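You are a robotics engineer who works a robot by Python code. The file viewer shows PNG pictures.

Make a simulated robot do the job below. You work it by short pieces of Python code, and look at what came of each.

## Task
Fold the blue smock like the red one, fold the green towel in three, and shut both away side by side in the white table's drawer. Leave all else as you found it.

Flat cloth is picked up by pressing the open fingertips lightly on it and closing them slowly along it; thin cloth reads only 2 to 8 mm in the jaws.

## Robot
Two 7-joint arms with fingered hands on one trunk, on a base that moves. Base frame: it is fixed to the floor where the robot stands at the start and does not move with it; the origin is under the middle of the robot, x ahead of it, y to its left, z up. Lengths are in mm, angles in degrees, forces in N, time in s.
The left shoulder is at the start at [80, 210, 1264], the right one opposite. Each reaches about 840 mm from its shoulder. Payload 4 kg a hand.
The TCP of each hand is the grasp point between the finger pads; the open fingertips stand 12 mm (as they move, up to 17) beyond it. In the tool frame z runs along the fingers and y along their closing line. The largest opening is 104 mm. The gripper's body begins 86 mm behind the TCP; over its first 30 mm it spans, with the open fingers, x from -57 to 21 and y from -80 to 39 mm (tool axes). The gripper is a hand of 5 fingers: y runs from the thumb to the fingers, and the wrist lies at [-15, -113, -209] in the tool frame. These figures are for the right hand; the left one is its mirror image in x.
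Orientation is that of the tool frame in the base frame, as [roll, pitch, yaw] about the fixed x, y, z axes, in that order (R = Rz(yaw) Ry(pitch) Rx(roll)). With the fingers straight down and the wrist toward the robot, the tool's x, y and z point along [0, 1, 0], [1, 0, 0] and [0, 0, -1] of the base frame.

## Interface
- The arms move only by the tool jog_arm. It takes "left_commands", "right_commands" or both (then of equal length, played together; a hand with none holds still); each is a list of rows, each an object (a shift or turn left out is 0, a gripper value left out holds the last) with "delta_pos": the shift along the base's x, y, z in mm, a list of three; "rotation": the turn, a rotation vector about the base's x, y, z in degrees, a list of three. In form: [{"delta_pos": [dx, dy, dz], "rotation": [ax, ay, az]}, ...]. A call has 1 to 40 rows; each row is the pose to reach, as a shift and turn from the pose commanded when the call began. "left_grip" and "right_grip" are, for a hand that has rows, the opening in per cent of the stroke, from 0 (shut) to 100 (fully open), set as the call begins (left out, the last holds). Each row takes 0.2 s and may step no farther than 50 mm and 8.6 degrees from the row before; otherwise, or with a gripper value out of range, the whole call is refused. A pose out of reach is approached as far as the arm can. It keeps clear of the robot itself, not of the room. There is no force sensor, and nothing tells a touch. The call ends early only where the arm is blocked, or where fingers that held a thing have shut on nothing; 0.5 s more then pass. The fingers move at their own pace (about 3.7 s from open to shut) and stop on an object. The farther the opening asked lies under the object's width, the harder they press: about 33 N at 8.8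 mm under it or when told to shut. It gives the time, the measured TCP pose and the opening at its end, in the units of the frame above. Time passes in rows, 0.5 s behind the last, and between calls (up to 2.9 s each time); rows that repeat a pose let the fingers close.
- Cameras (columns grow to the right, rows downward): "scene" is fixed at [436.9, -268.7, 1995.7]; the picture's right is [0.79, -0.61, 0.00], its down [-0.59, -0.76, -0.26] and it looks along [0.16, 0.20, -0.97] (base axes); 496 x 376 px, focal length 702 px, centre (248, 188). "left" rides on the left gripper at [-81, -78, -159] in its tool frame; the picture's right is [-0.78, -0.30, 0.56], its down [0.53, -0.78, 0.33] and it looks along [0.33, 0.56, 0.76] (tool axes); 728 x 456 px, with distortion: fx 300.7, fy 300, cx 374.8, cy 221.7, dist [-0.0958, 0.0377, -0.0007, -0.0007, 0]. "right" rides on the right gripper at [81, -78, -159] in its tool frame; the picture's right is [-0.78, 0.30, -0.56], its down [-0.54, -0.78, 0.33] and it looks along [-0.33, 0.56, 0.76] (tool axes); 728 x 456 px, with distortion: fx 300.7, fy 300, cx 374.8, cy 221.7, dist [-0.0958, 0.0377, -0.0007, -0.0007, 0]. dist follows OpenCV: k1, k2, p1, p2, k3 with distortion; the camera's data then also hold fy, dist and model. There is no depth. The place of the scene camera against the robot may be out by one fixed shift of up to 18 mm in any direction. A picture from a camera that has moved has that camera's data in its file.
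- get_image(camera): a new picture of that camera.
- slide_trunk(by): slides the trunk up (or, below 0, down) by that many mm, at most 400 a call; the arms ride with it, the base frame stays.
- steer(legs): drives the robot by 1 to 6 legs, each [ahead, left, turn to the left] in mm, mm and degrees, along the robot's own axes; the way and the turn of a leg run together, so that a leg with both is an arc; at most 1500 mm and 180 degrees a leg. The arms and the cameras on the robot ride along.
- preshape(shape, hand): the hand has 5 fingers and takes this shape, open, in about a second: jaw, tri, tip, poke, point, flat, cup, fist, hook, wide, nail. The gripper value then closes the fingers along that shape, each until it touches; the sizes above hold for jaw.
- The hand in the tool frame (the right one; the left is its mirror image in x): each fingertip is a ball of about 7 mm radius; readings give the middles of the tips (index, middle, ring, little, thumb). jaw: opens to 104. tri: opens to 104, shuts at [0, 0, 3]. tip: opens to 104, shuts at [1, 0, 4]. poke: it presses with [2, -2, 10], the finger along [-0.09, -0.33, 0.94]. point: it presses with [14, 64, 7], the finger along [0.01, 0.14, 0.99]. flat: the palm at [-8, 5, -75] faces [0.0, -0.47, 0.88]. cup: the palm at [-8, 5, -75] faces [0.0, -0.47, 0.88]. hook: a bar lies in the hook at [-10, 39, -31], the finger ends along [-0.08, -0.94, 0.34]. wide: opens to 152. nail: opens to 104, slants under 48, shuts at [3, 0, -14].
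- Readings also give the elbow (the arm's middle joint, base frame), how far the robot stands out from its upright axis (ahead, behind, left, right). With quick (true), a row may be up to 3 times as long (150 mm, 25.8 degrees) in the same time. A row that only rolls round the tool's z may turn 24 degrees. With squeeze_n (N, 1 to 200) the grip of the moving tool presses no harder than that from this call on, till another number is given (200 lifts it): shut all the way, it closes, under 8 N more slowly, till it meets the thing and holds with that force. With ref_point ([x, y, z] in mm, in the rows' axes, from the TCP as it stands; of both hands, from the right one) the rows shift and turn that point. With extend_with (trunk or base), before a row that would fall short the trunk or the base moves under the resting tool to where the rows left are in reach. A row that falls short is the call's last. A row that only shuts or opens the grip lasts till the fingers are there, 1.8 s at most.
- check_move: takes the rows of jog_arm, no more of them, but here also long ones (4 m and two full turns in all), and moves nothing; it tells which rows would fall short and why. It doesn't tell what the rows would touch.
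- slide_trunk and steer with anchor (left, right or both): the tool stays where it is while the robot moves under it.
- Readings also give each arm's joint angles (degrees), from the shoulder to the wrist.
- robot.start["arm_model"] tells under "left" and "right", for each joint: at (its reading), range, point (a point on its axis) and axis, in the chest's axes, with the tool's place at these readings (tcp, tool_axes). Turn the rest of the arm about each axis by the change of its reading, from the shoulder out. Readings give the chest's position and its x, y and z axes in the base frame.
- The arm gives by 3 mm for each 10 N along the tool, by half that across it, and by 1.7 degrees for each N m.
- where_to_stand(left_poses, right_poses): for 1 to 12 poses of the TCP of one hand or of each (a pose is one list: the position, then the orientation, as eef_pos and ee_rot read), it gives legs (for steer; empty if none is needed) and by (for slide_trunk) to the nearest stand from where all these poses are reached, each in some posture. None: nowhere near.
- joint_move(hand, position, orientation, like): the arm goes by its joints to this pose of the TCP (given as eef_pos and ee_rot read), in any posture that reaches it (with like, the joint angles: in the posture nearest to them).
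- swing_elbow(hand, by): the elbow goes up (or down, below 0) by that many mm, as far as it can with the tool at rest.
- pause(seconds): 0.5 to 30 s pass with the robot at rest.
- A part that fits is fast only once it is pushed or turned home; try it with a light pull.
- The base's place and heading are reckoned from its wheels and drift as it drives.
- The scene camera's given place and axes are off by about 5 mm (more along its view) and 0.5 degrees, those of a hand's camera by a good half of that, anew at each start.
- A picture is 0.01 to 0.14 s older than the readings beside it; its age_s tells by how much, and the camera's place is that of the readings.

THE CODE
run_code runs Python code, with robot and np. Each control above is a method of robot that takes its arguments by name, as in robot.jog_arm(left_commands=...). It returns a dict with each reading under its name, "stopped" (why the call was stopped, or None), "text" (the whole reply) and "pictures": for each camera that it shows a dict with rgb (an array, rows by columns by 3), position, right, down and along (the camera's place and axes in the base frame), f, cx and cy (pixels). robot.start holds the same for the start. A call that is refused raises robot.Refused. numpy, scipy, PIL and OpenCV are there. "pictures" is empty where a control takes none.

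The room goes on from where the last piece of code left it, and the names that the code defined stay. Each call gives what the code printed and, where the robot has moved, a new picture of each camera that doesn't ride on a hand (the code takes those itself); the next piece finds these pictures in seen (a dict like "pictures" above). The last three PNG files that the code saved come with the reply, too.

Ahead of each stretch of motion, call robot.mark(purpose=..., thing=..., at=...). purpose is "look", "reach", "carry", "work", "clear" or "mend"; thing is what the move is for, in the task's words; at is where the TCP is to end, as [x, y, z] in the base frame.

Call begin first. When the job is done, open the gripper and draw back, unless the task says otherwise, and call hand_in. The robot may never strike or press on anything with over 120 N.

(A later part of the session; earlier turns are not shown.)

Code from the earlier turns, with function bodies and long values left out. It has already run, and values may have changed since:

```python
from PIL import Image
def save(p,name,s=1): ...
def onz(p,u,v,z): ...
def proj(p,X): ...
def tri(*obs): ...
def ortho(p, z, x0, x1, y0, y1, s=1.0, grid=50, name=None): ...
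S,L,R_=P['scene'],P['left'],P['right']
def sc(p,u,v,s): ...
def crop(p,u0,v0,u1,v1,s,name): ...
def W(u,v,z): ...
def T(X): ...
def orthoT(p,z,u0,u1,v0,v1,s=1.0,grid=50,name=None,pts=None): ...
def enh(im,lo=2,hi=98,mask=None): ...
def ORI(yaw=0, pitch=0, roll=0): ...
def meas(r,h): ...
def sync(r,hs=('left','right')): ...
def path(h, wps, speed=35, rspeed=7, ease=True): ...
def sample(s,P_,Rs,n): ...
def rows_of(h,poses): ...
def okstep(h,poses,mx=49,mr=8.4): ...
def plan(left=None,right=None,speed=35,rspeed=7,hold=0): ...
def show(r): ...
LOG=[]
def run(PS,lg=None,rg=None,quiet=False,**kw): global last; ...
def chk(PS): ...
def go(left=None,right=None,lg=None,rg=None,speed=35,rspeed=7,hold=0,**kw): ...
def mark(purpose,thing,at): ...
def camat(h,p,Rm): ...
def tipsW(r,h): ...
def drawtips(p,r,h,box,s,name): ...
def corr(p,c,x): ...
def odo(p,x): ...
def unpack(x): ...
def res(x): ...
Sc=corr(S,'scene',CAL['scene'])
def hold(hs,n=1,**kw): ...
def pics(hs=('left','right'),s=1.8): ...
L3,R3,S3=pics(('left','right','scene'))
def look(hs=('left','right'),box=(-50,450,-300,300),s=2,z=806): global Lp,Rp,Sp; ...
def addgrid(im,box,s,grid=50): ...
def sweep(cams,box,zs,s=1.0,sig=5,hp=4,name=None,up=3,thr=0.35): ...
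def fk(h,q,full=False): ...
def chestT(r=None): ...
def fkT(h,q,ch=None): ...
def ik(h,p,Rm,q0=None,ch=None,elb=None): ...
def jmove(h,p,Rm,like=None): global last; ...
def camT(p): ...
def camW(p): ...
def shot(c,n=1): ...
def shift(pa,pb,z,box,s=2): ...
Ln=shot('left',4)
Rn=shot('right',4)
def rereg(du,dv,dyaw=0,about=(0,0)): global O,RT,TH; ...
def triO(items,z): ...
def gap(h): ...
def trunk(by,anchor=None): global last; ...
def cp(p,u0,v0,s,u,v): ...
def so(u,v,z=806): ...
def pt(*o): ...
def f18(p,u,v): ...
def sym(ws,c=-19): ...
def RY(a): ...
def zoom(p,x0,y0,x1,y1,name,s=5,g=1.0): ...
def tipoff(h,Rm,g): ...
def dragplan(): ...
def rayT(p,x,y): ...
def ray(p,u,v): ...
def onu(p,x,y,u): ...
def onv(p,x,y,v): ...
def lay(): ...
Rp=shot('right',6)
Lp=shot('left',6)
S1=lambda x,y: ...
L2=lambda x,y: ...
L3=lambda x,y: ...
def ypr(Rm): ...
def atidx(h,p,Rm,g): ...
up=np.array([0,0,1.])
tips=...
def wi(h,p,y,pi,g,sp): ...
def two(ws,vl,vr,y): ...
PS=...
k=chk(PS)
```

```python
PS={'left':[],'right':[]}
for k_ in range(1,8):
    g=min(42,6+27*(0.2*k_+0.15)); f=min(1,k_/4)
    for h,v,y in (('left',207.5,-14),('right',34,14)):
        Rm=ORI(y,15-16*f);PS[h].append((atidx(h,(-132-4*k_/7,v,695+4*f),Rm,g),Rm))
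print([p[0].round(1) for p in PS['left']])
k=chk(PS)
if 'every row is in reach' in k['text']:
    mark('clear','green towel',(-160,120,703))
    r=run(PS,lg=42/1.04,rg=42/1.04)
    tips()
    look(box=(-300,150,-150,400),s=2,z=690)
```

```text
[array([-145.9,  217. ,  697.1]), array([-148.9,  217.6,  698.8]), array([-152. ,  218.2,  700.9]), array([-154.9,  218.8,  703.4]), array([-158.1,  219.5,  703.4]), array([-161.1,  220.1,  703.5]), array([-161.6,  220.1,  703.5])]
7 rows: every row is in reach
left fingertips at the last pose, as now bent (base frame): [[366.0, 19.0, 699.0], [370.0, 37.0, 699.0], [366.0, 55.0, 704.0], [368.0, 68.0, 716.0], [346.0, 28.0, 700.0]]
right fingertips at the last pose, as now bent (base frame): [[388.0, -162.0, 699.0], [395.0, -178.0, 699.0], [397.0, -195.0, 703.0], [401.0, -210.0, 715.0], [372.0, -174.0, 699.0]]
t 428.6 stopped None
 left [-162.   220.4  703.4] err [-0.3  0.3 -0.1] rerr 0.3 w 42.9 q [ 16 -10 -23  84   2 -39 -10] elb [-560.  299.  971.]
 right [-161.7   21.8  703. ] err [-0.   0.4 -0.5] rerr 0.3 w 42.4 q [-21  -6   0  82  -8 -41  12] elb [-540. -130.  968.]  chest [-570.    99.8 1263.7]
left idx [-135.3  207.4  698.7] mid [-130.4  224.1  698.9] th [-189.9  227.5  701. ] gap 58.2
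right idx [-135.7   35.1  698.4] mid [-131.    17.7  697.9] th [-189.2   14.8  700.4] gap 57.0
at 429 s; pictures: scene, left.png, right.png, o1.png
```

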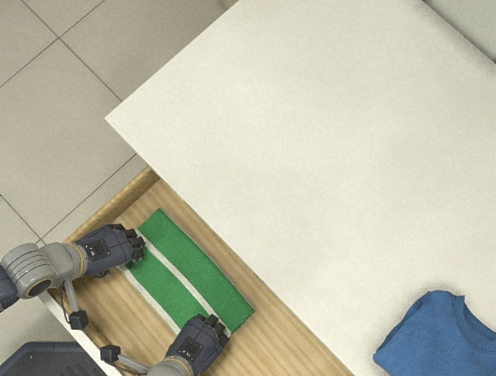

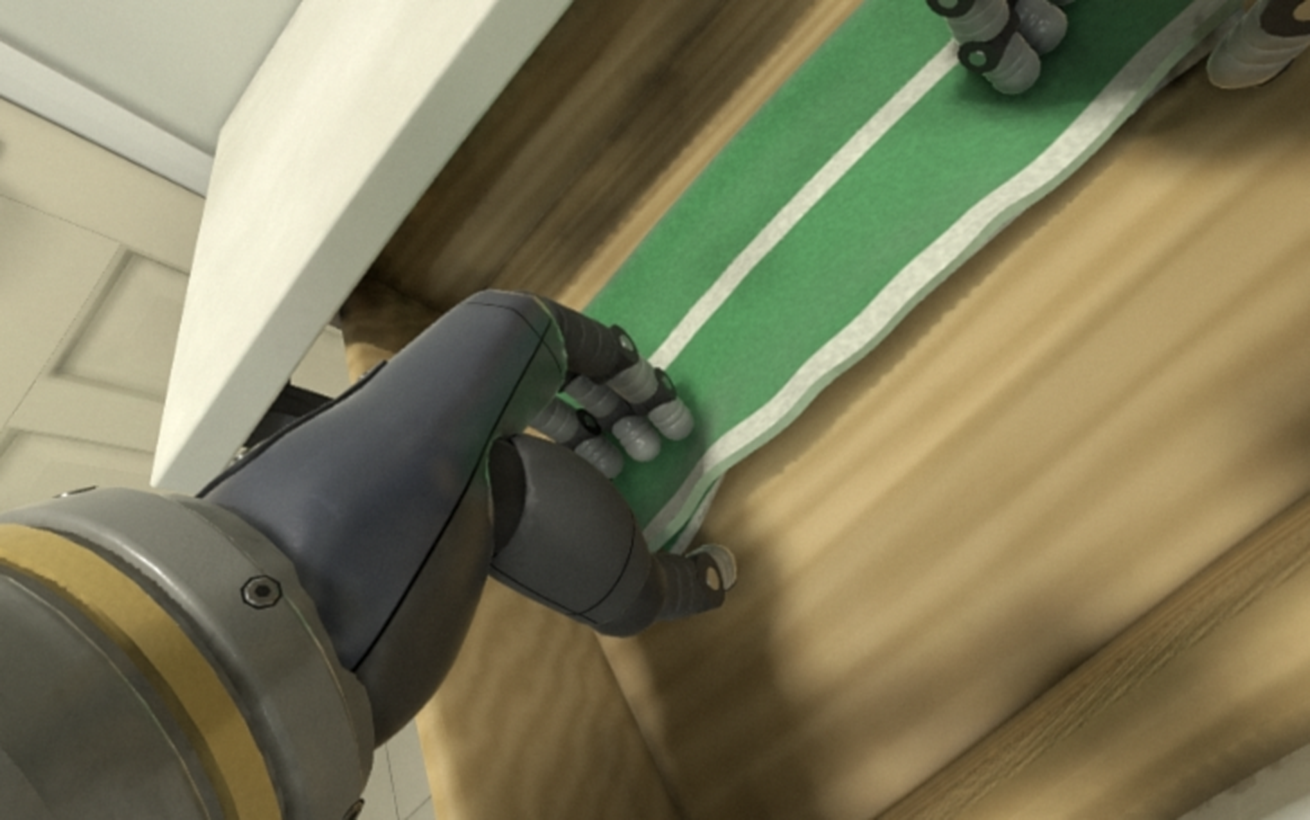

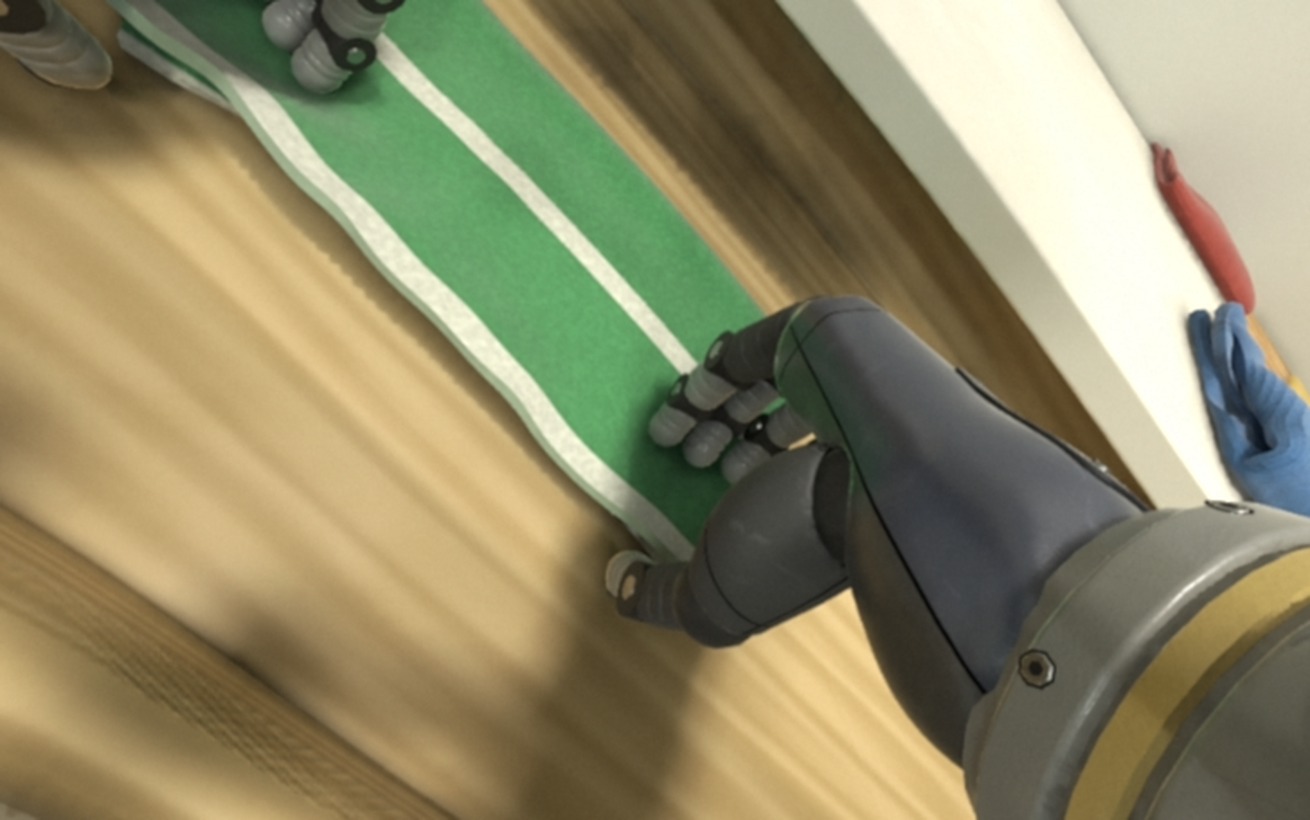

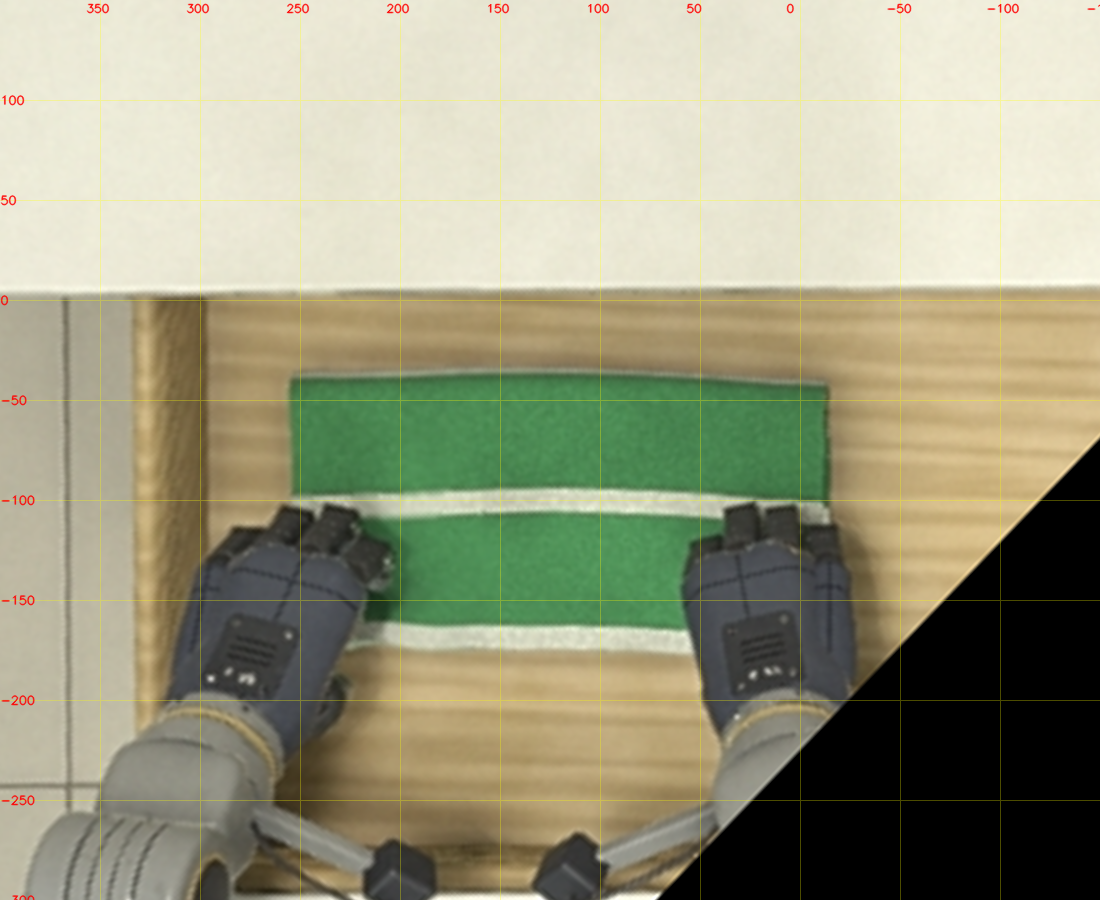

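```python
PS=plan(left=[((-163,220,735),ORI(-14,0),16),((-150,212,830),ORI(-18,6),36),((-90,196,925),ORI(-28,14),40)],
        right=[((-163,22,735),ORI(14,0),16),((-150,15,830),ORI(18,6),36),((-90,-5,925),ORI(24,14),40)]);k=chk(PS)
if 'every row is in reach' in k['text']:
    mark('clear','green towel',(-90,95,925))
    r=run(PS)
    look(box=(-300,250,-400,400),s=1.4,z=690)
```

```text
8 rows: every row is in reach
left fingertips at the last pose, as now bent (base frame): [[460.0, -6.0, 928.0], [466.0, 10.0, 928.0], [472.0, 26.0, 932.0], [475.0, 41.0, 944.0], [410.0, 21.0, 915.0]]
right fingertips at the last pose, as now bent (base frame): [[479.0, -170.0, 927.0], [488.0, -184.0, 928.0], [496.0, -199.0, 932.0], [502.0, -212.0, 944.0], [434.0, -203.0, 915.0]]
t 431.5 stopped None
 left [-90.4 196.4 924.8] err [-0.4  0.4 -0.2] rerr 0.1 w 42.9 q [ 13   4 -20 110  20 -65 -21] elb [-493.  318.  963.]
 right [-89.3  -4.4 923.9] err [ 0.7  0.6 -1.1] rerr 0.2 w 42.3 q [-15   2  10 111  16 -64 -19] elb [-498. -108.  963.]  chest [-569.9   99.8 1263.7]
at 432 s; pictures: scene, left.png, right.png, o1.png
```

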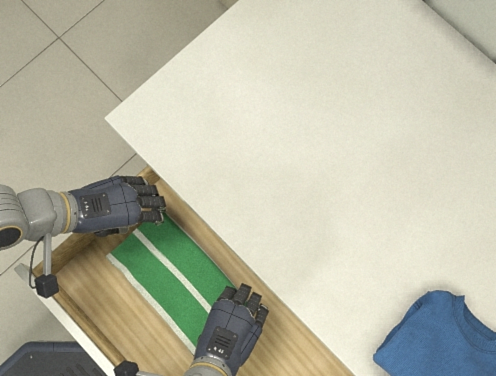

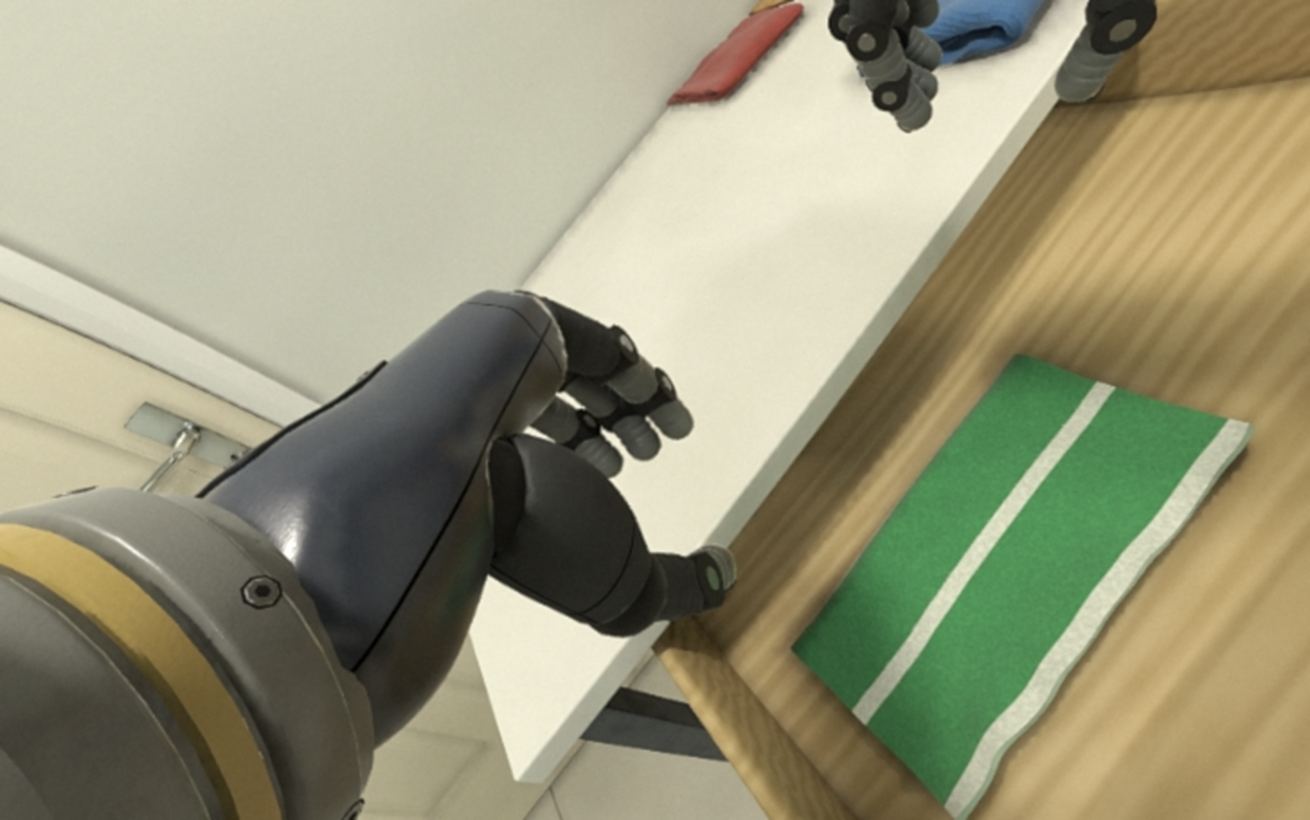

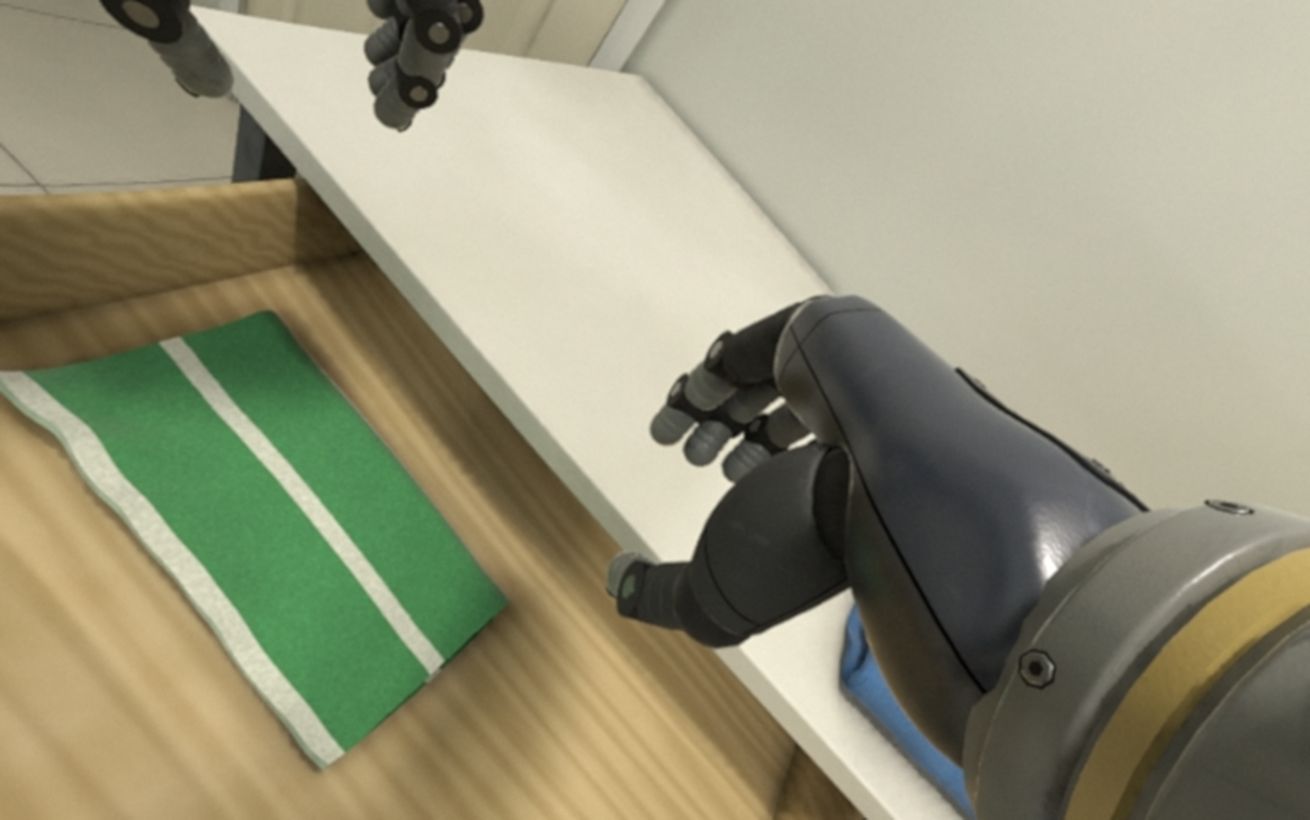

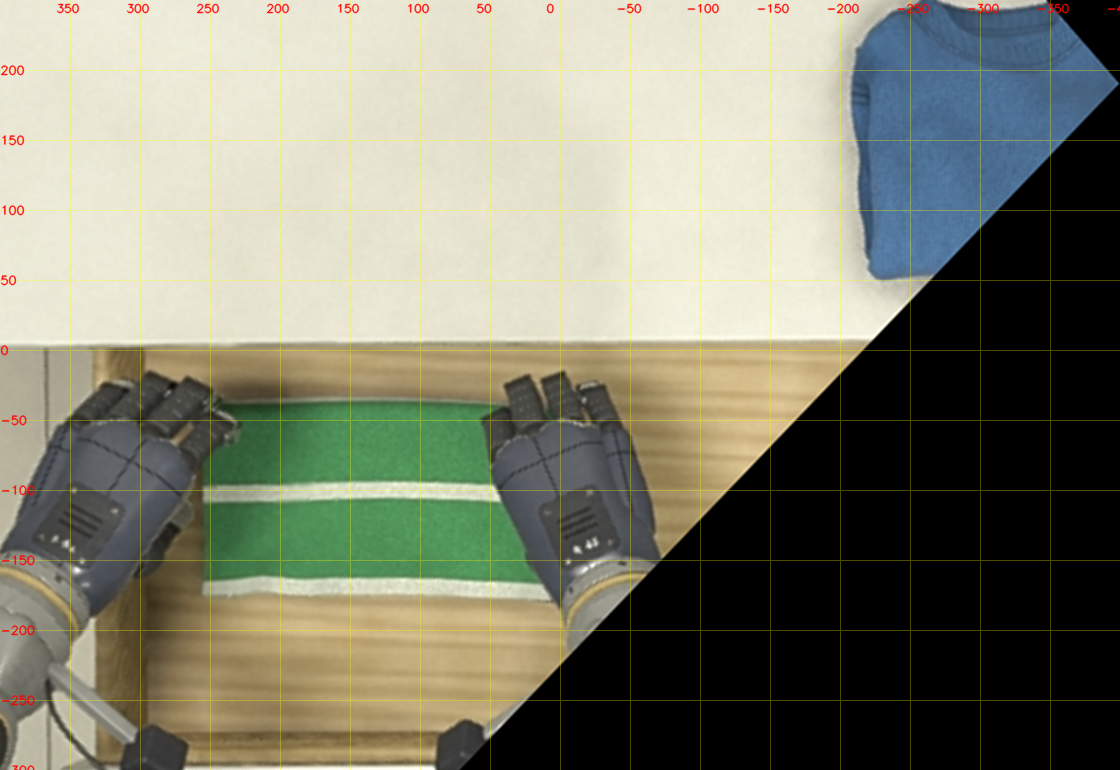

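```python
mark('reach','blue smock',(-90,-185,925))
r=robot.steer(legs=[[0,-280,0]]);last=r;sync(r);show(r)
print(r['stopped'])
look(box=(-300,300,-450,300),s=1.4,z=825)
r2=robot.get_image(camera='left');print(T(r2['left_eef_pos']) if 'left_eef_pos' in r2 else r2.keys())
```

```text
t 433.9 stopped None
 left [-89.  -81.9 924.8] err [0. 0. 0.] rerr 0.0 w 42.9 q [ 13   4 -20 110  20 -65 -21] elb [-491.   40.  963.]
 right [ -87.4 -282.8  923.8] err [0. 0. 0.] rerr 0.0 w 42.3 q [-15   2  10 111  16 -64 -19] elb [-497. -386.  963.]  chest [-568.2 -179.1 1263.7]
None
dict_keys(['stopped', 'text', 'taken', 'pictures'])
at 434 s; pictures: scene, left.png, right.png, o1.png
```

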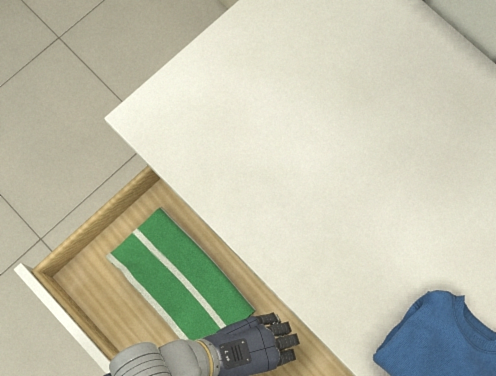

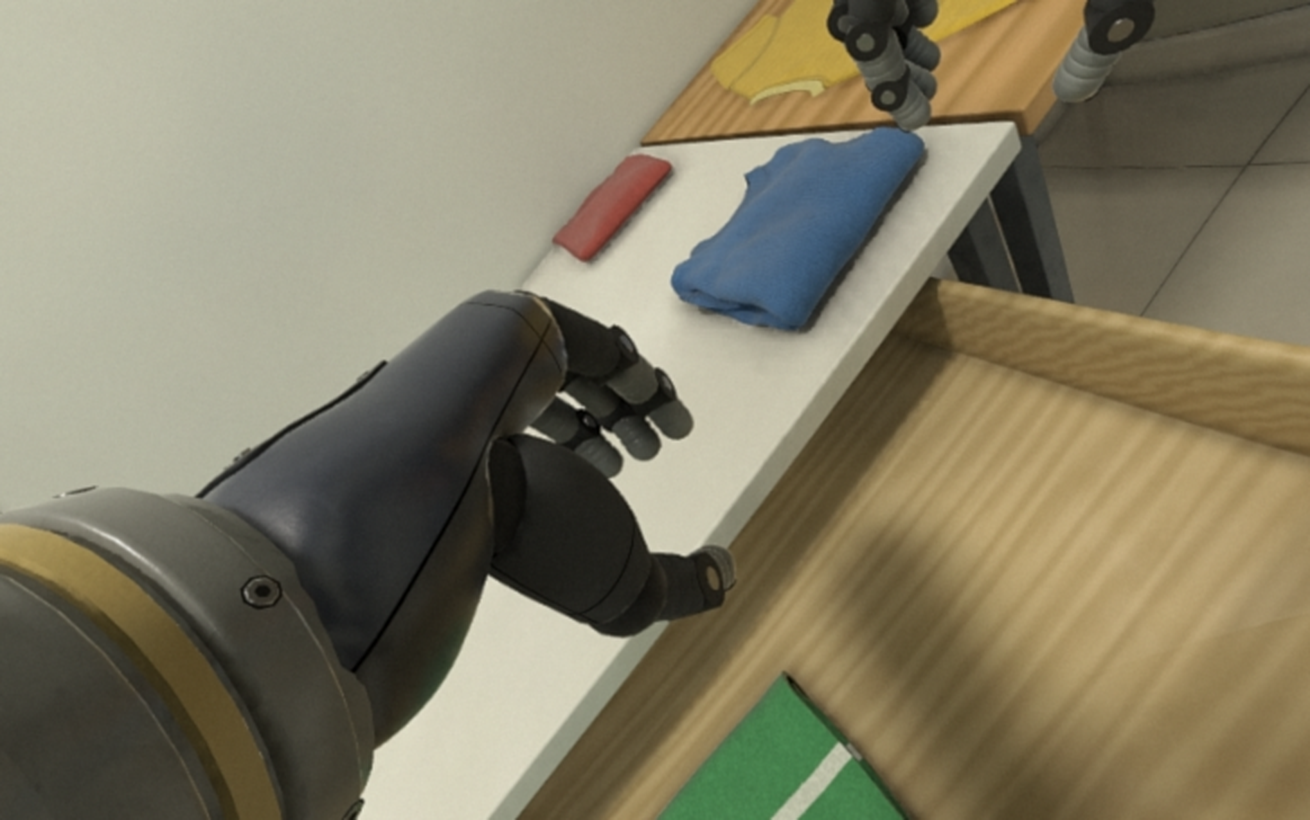

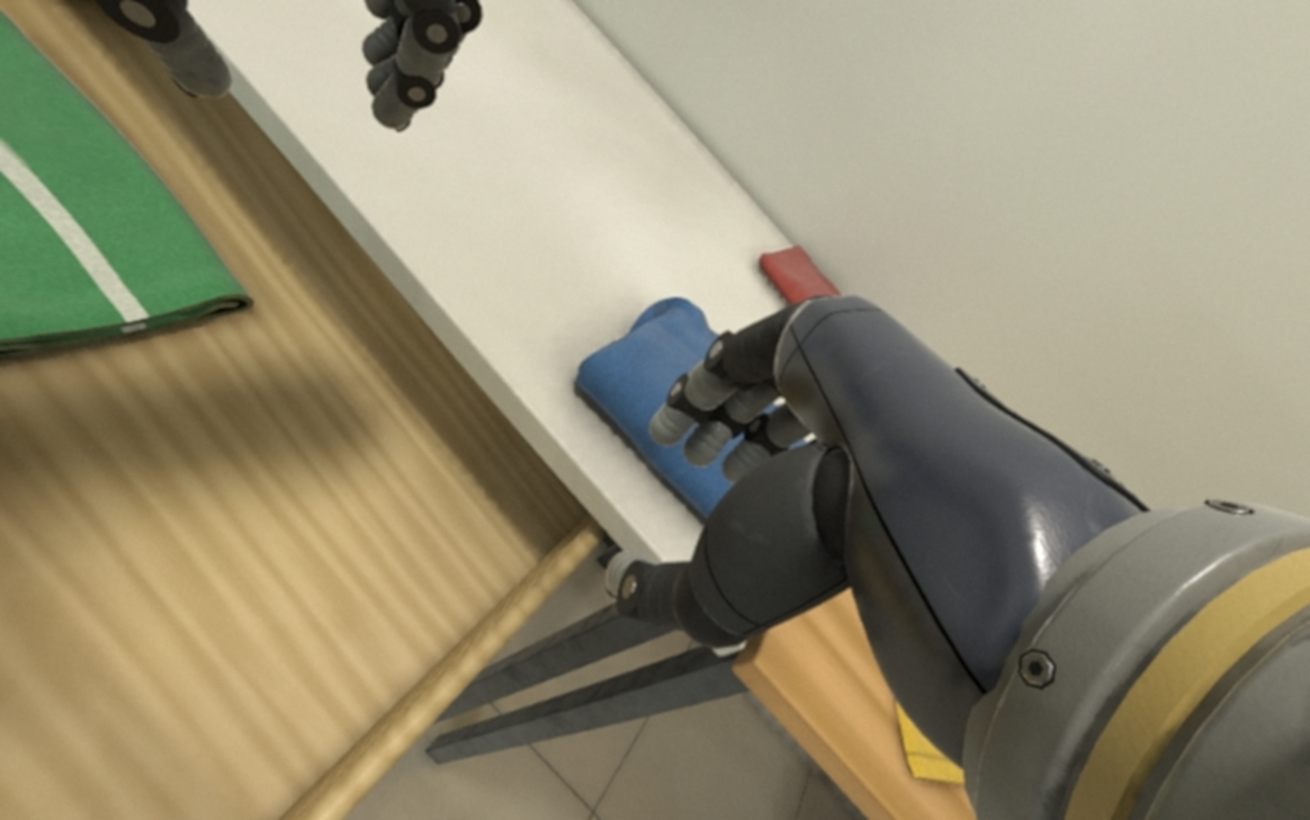

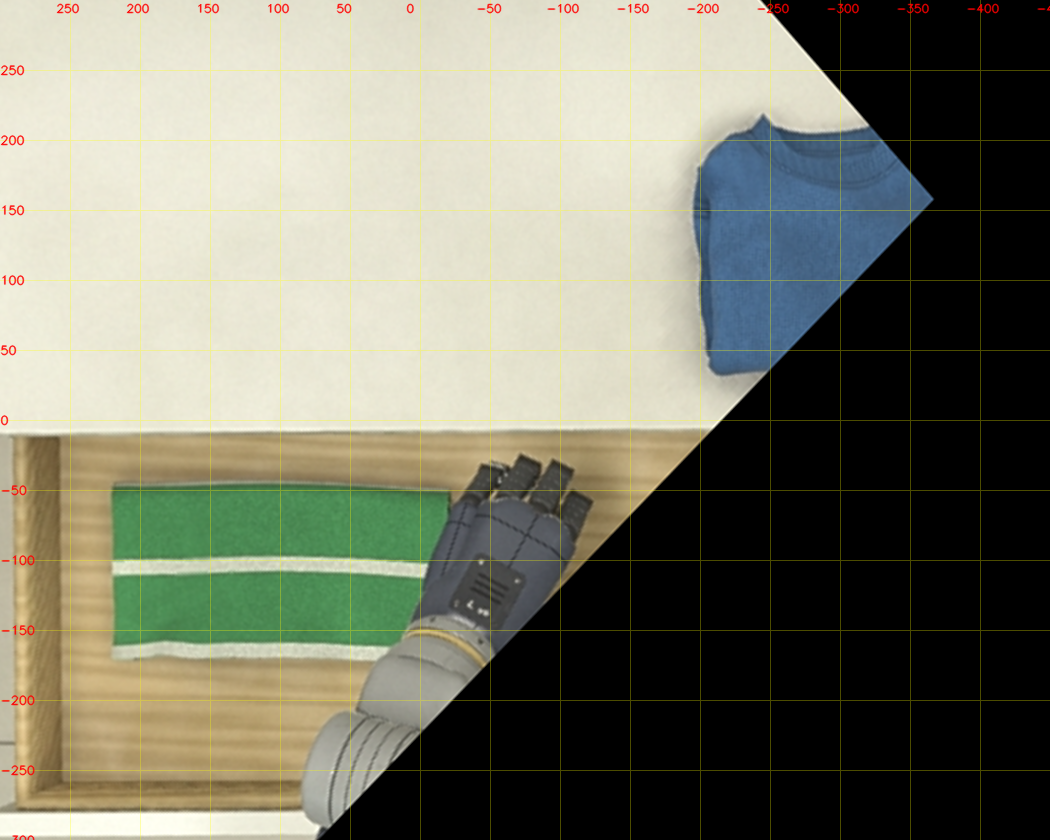

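```python
a=orthoT(Lp,801,-80,280,-460,-100,2.2,50);b=orthoT(Rp,801,-80,280,-460,-100,2.2,50)
Image.fromarray(np.hstack([a,b])).save('o2.png')
zoom(Lp,350,50,580,210,'z2.png',5,0.8)
```

```text
at 434 s; pictures: o2.png, z2.png
```

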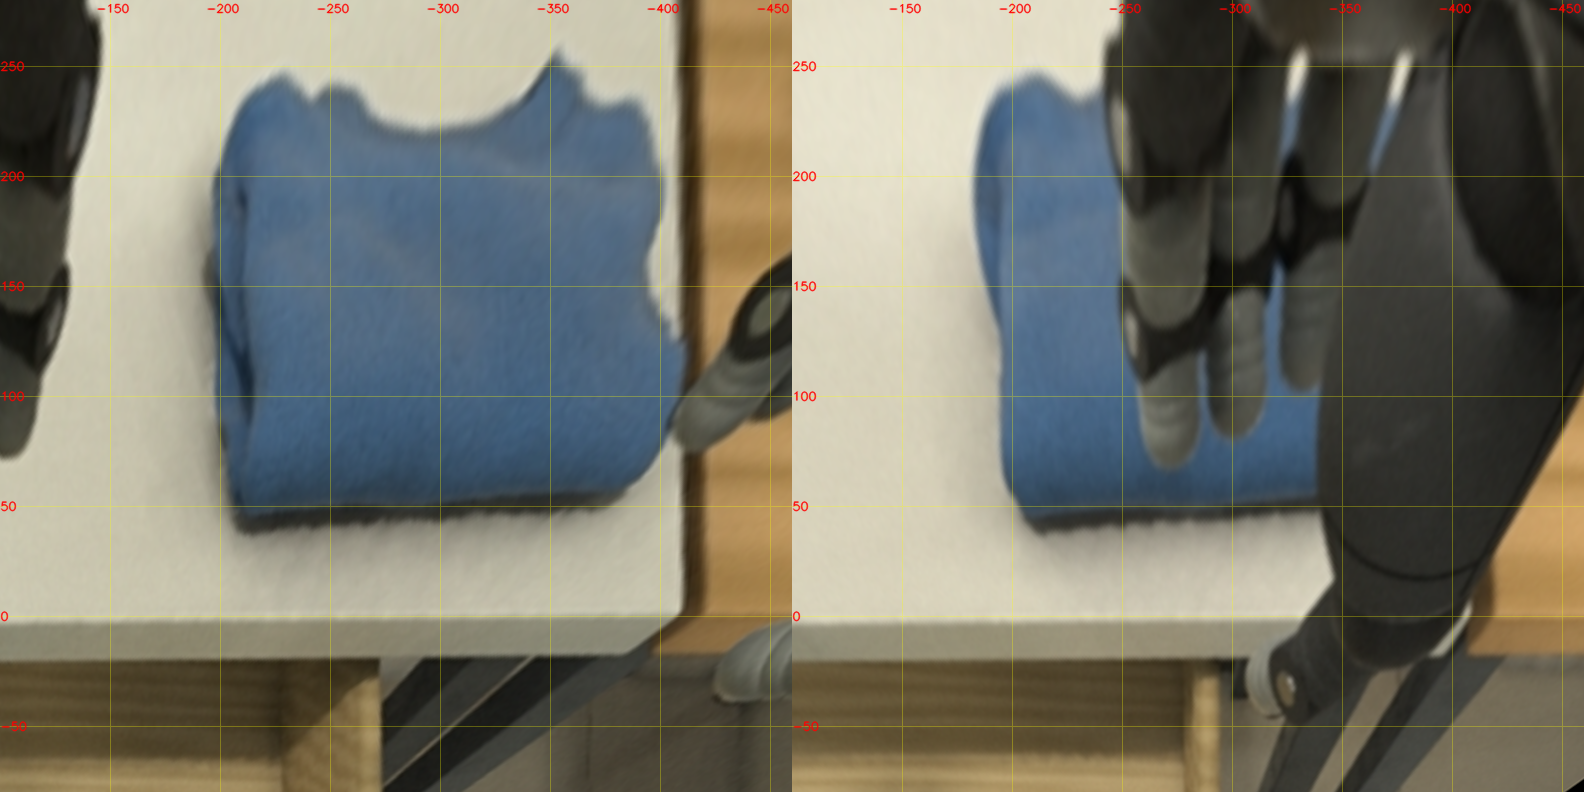

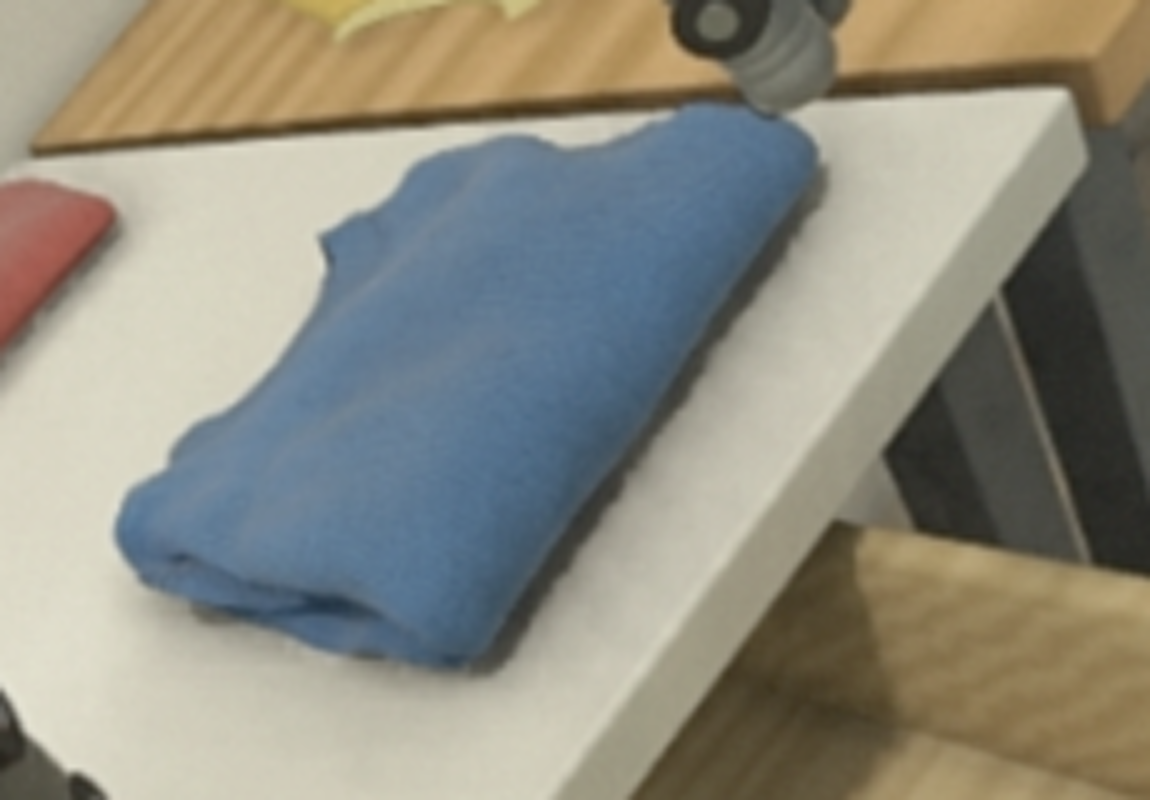

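```python
import os,time
print([(f,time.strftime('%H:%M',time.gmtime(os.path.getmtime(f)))) for f in sorted(os.listdir('.'),key=os.path.getmtime)])
pics={k:v for k,v in globals().items() if isinstance(v,dict) and 'rgb' in v}
print([(k,v['rgb'].shape,T(v['position']).round().tolist()) for k,v in pics.items()])
print([(round(r['t']),list(r.get('pictures',{}).keys())) for r in LOG][:6],len(LOG))
```

```text
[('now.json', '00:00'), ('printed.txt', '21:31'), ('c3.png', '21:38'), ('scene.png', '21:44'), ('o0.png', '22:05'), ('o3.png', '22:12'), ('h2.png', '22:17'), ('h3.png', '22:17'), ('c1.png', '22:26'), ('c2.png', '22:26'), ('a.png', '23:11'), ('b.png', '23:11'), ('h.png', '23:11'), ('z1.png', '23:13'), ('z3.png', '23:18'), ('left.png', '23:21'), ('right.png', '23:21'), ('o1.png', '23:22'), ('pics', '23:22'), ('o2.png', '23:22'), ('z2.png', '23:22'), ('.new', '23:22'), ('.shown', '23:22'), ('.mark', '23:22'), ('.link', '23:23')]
[('S', (376, 496, 3), [-118.0, -82.0, 1996.0]), ('L', (456, 728, 3), [-81.0, 257.0, 1081.0]), ('R_', (456, 728, 3), [-296.0, 14.0, 1182.0]), ('Ra', (456, 728, 3), [-296.0, 14.0, 1182.0]), ('La', (456, 728, 3), [-81.0, 257.0, 1081.0]), ('L1', (456, 728, 3), [130.0, 74.0, 1081.0]), ('R2', (456, 728, 3), [322.0, -258.0, 1032.0]), ('S2', (376, 496, 3), [-118.0, -82.0, 1996.0]), ('Sc', (376, 496, 3), [-128.0, -85.0, 2004.0]), ('R3', (456, 728, 3), [209.0, -37.0, 1254.0]), ('Lp', (456, 728, 3), [-230.0, -97.0, 1060.0]), ('Rp', (456, 728, 3), [-225.0, -258.0, 1060.0]), ('S3', (376, 496, 3), [-128.0, -85.0, 2004.0]), ('Sp', (376, 496, 3), [-127.0, -84.0, 2004.0]), ('SCT', (376, 496, 3), [-659.0, 161.0, 2004.0]), ('RpT', (456, 728, 3), [-597.0, 133.0, 1045.0]), ('LpT', (456, 728, 3), [-566.0, 355.0, 1044.0]), ('Ln', (456, 728, 3), [-55.0, 118.0, 1043.0]), ('Rn',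 (456, 728, 3), [-63.0, -107.0, 1044.0]), ('DL', (456, 728, 3), [-715.0, 343.0, 729.0]), ('DR', (456, 728, 3), [-739.0, 130.0, 732.0]), ('TL0', (456, 728, 3), [255.0, 401.0, 1122.0]), ('TR0', (456, 728, 3), [269.0, 115.0, 1109.0]), ('TS0', (376, 496, 3), [-127.0, -84.0, 2004.0]), ('TL1', (456, 728, 3), [323.0, 460.0, 1042.0]), ('TR1', (456, 728, 3), [334.0, 70.0, 1032.0]), ('rr', (456, 728, 3), [-549.0, 38.0, 707.0])]
[(6, []), (9, []), (10, []), (12, []), (14, []), (18, [])] 148
at 434 s; pictures: none, as the robot has not moved
```

```python
Image.fromarray(np.hstack([S['rgb'],Sc['rgb'],S3['rgb']])).save('z1.png')
Image.fromarray(np.hstack([Ln['rgb'],Rn['rgb']])).save('z2.png')
```

```text
at 434 s; pictures: z1.png, z2.png
```

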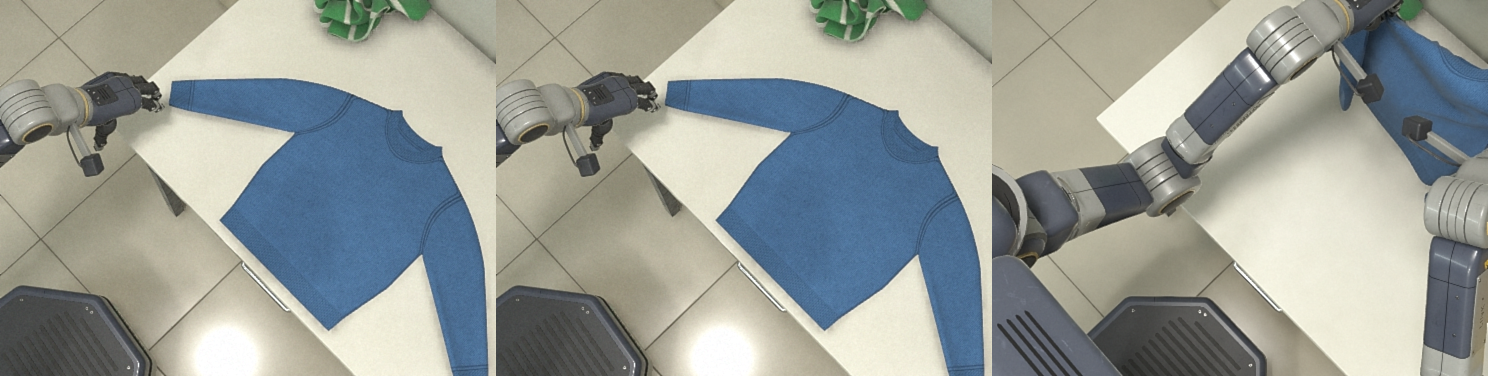

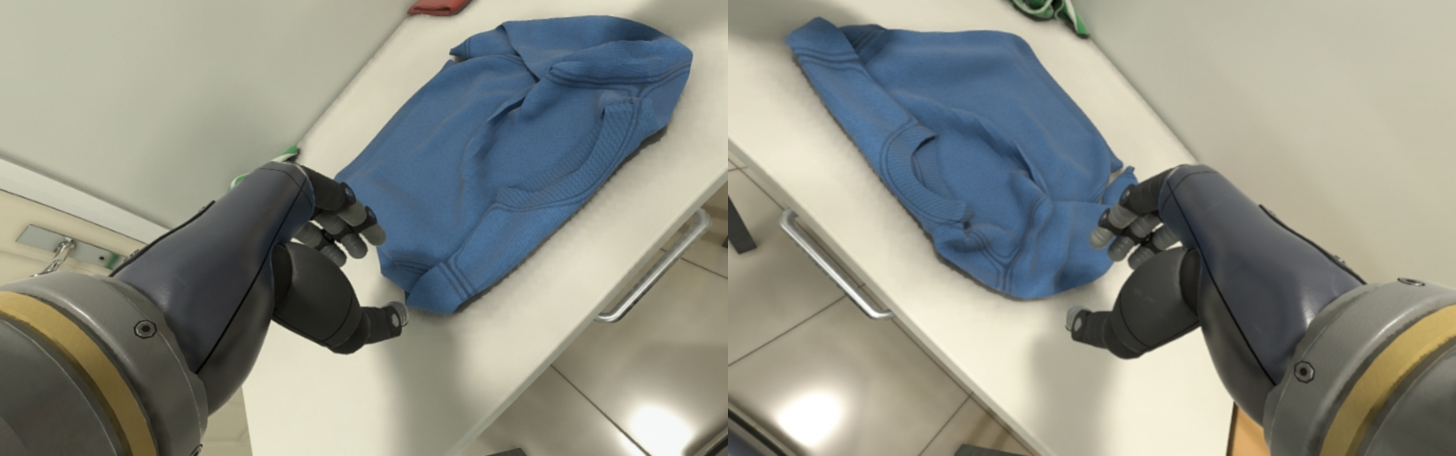

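```python
G=66
RL=ORI(-24,0);RR=ORI(27,0)
pL=atidx('left',(90,-241,827),RL,G);pR=atidx('right',(96,-346,827),RR,G)
print(pL,pR)
PS=plan(left=[(pL+[-40,28,75],ORI(-25,4)),(pL+up*28,RL,24),(pL,RL,8)],
        right=[(pR+[-40,0,75],ORI(27,4)),(pR+up*28,RR,24),(pR,RR,8)],speed=40,rspeed=8)
k=chk(PS)
if 'every row is in reach' in k['text']:
    mark('reach','blue smock',(pL+pR)/2)
    r=run(PS,lg=G/1.04,rg=G/1.04)
    tips()
    look(box=(-150,300,-450,0),s=2,z=825)
```

```text
[  55.9 -219.2  831. ] [  63.1 -369.5  831. ]
11 rows: every row is in reach
left fingertips at the last pose, as now bent (base frame): [[650.0, -401.0, 827.0], [654.0, -384.0, 827.0], [660.0, -368.0, 831.0], [666.0, -354.0, 843.0], [597.0, -377.0, 828.0]]
right fingertips at the last pose, as now bent (base frame): [[667.0, -514.0, 828.0], [677.0, -529.0, 828.0], [687.0, -542.0, 832.0], [696.0, -553.0, 844.0], [623.0, -551.0, 829.0]]
t 437.3 stopped None
 left [  55.8 -218.3  831. ] err [-0.1  1.   0. ] rerr 0.1 w 65.2 q [-13  44 -25  47  12 -51   8] elb [-301.   -1. 1034.]
 right [  62.2 -368.9  831.2] err [-0.9  0.6  0.2] rerr 0.3 w 65.7 q [ -1  36  13  58  16 -63 -42] elb [-329. -380. 1009.]  chest [-566.6 -178.7 1263.7]
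left idx [  90.6 -240.2  827. ] mid [  96.9 -224.   826.3] th [  17.4 -200.8  827.8] gap 82.6
right idx [  94.9 -345.4  826.6] mid [ 102.4 -360.6  827.4] th [  26.6 -387.8  828.2] gap 79.9
at 437 s; pictures: scene, left.png, right.png, o1.png
```

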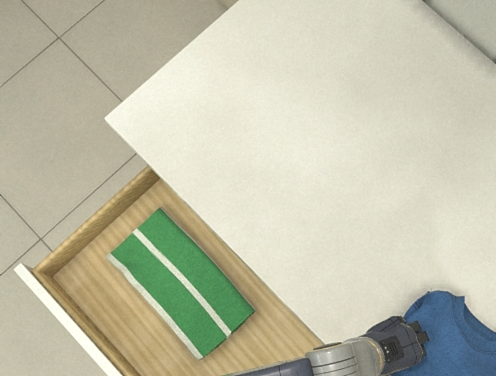

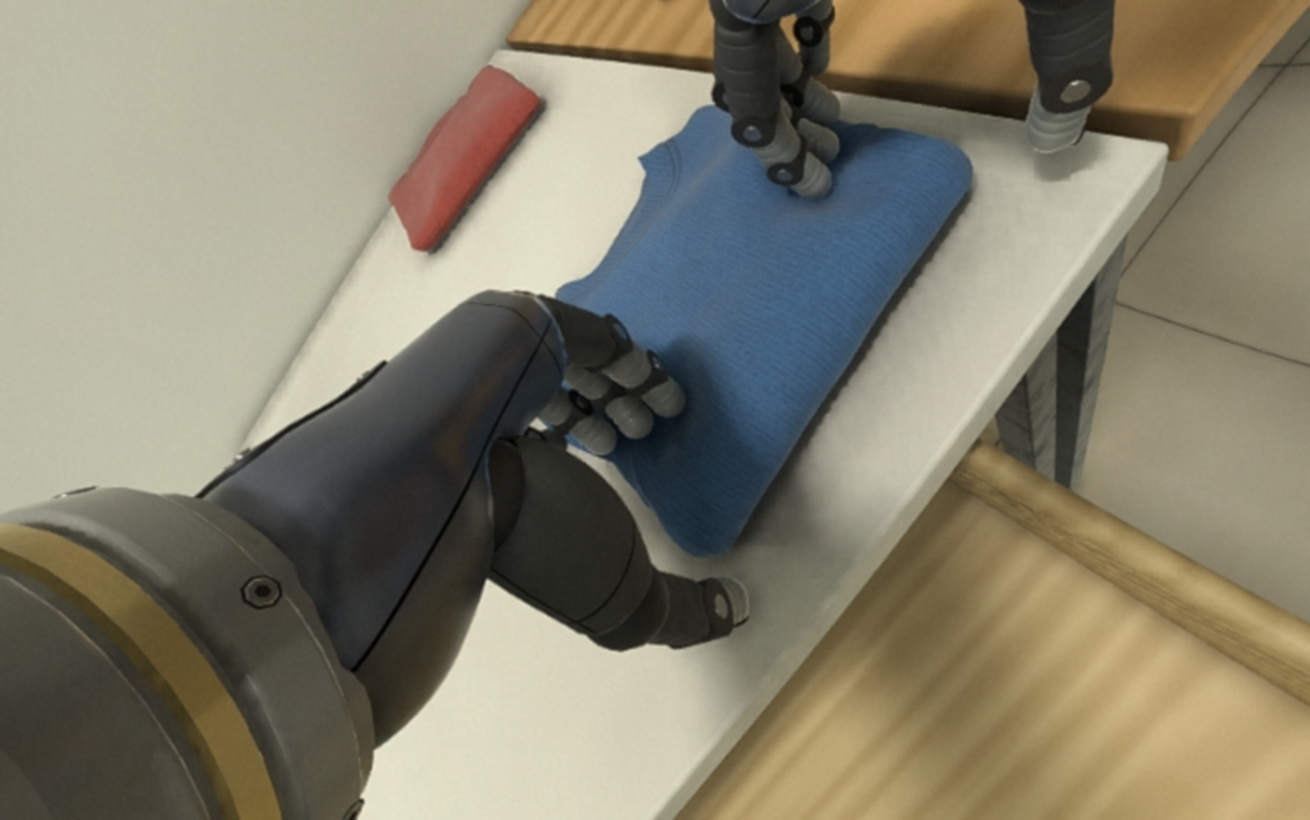

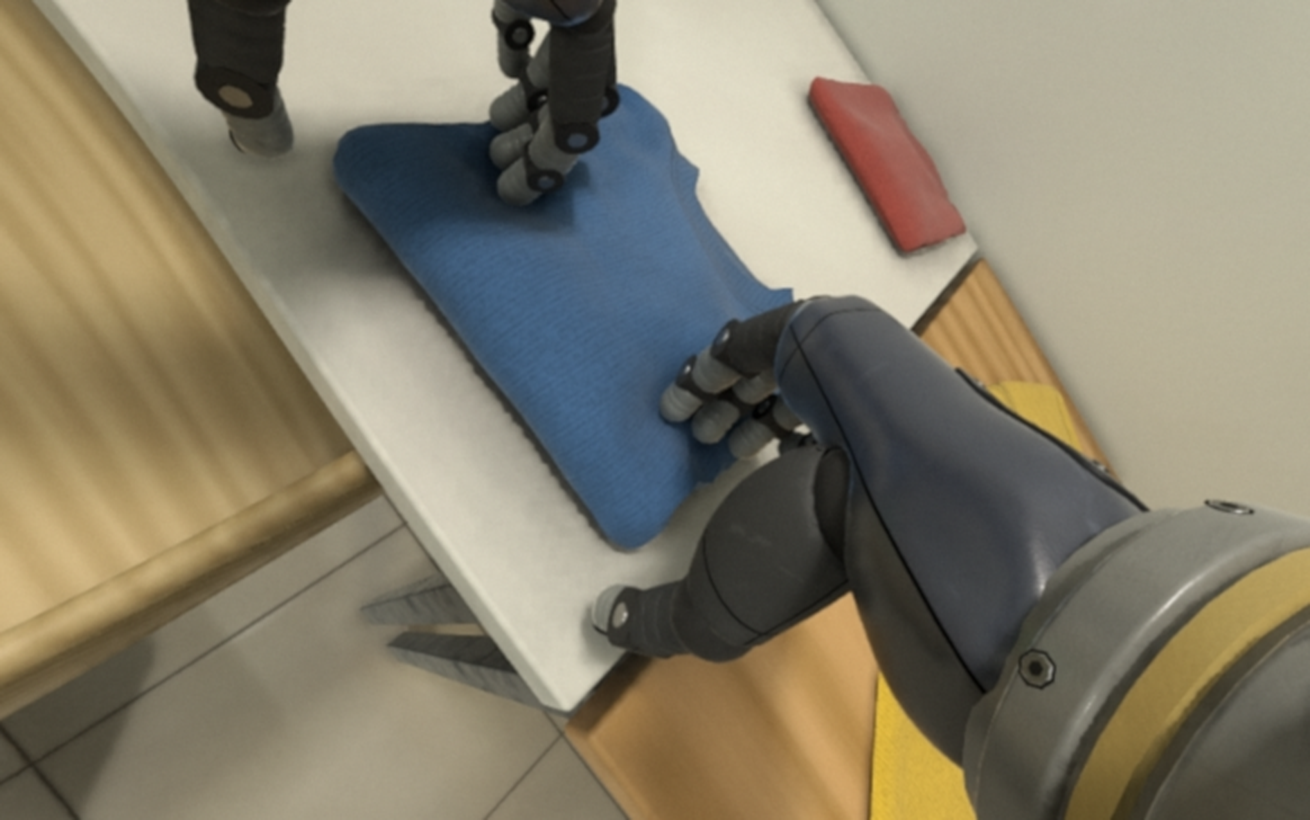

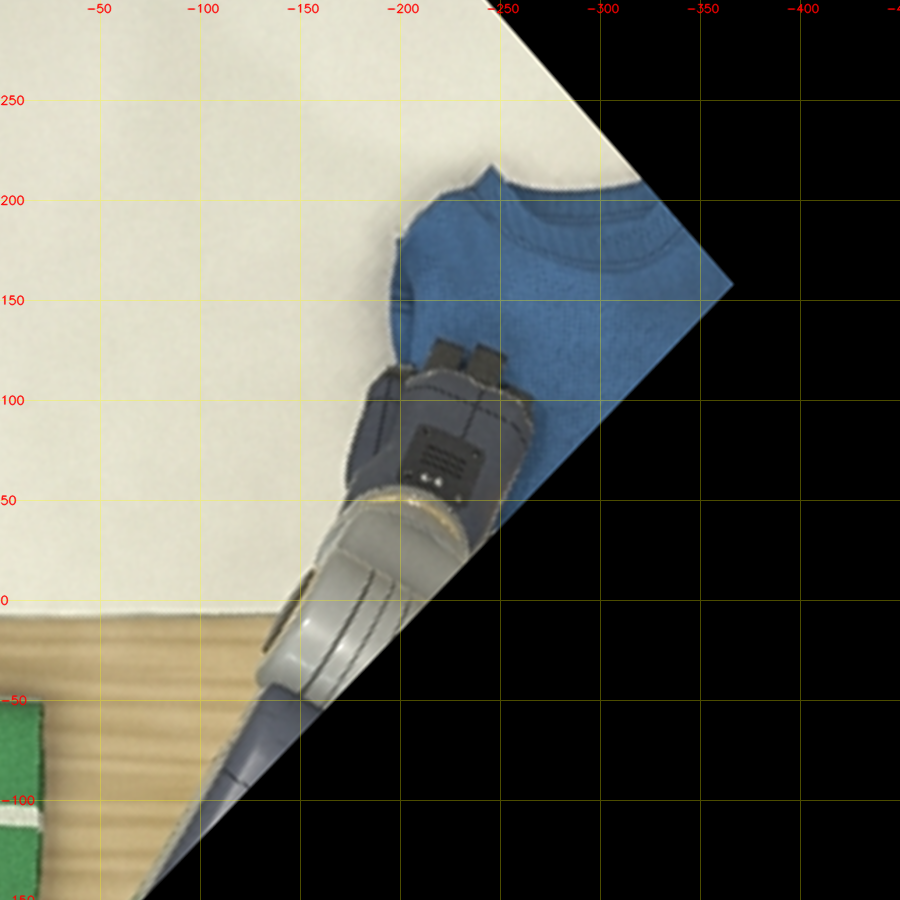

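```python
pL=atidx('left',(90,-241,819),RL,G);pR=atidx('right',(96,-346,819),RR,G)
mark('work','blue smock',(pL+pR)/2)
r=go(left=[(pL,RL,5)],right=[(pR,RR,5)])
tips()
look(box=(-150,300,-450,0),s=2,z=825)
```

```text
t 438.0 stopped None
 left [  55.3 -218.4  824.3] err [-0.6  0.8  1.3] rerr 0.2 w 65.2 q [-13  43 -25  46  12 -50   8] elb [-302.   -1. 1033.]
 right [  62.3 -368.8  824.4] err [-0.8  0.7  1.4] rerr 0.2 w 65.7 q [ -1  36  13  56  16 -62 -43] elb [-330. -379. 1009.]  chest [-566.9 -178.8 1263.8]
left idx [  90.2 -240.4  820.4] mid [  96.5 -224.1  819.6] th [  16.9 -200.9  821. ] gap 82.6
right idx [  95.  -345.3  819.9] mid [ 102.5 -360.5  820.7] th [  26.7 -387.7  821.3] gap 79.9
at 438 s; pictures: scene, left.png, right.png, o1.png
```

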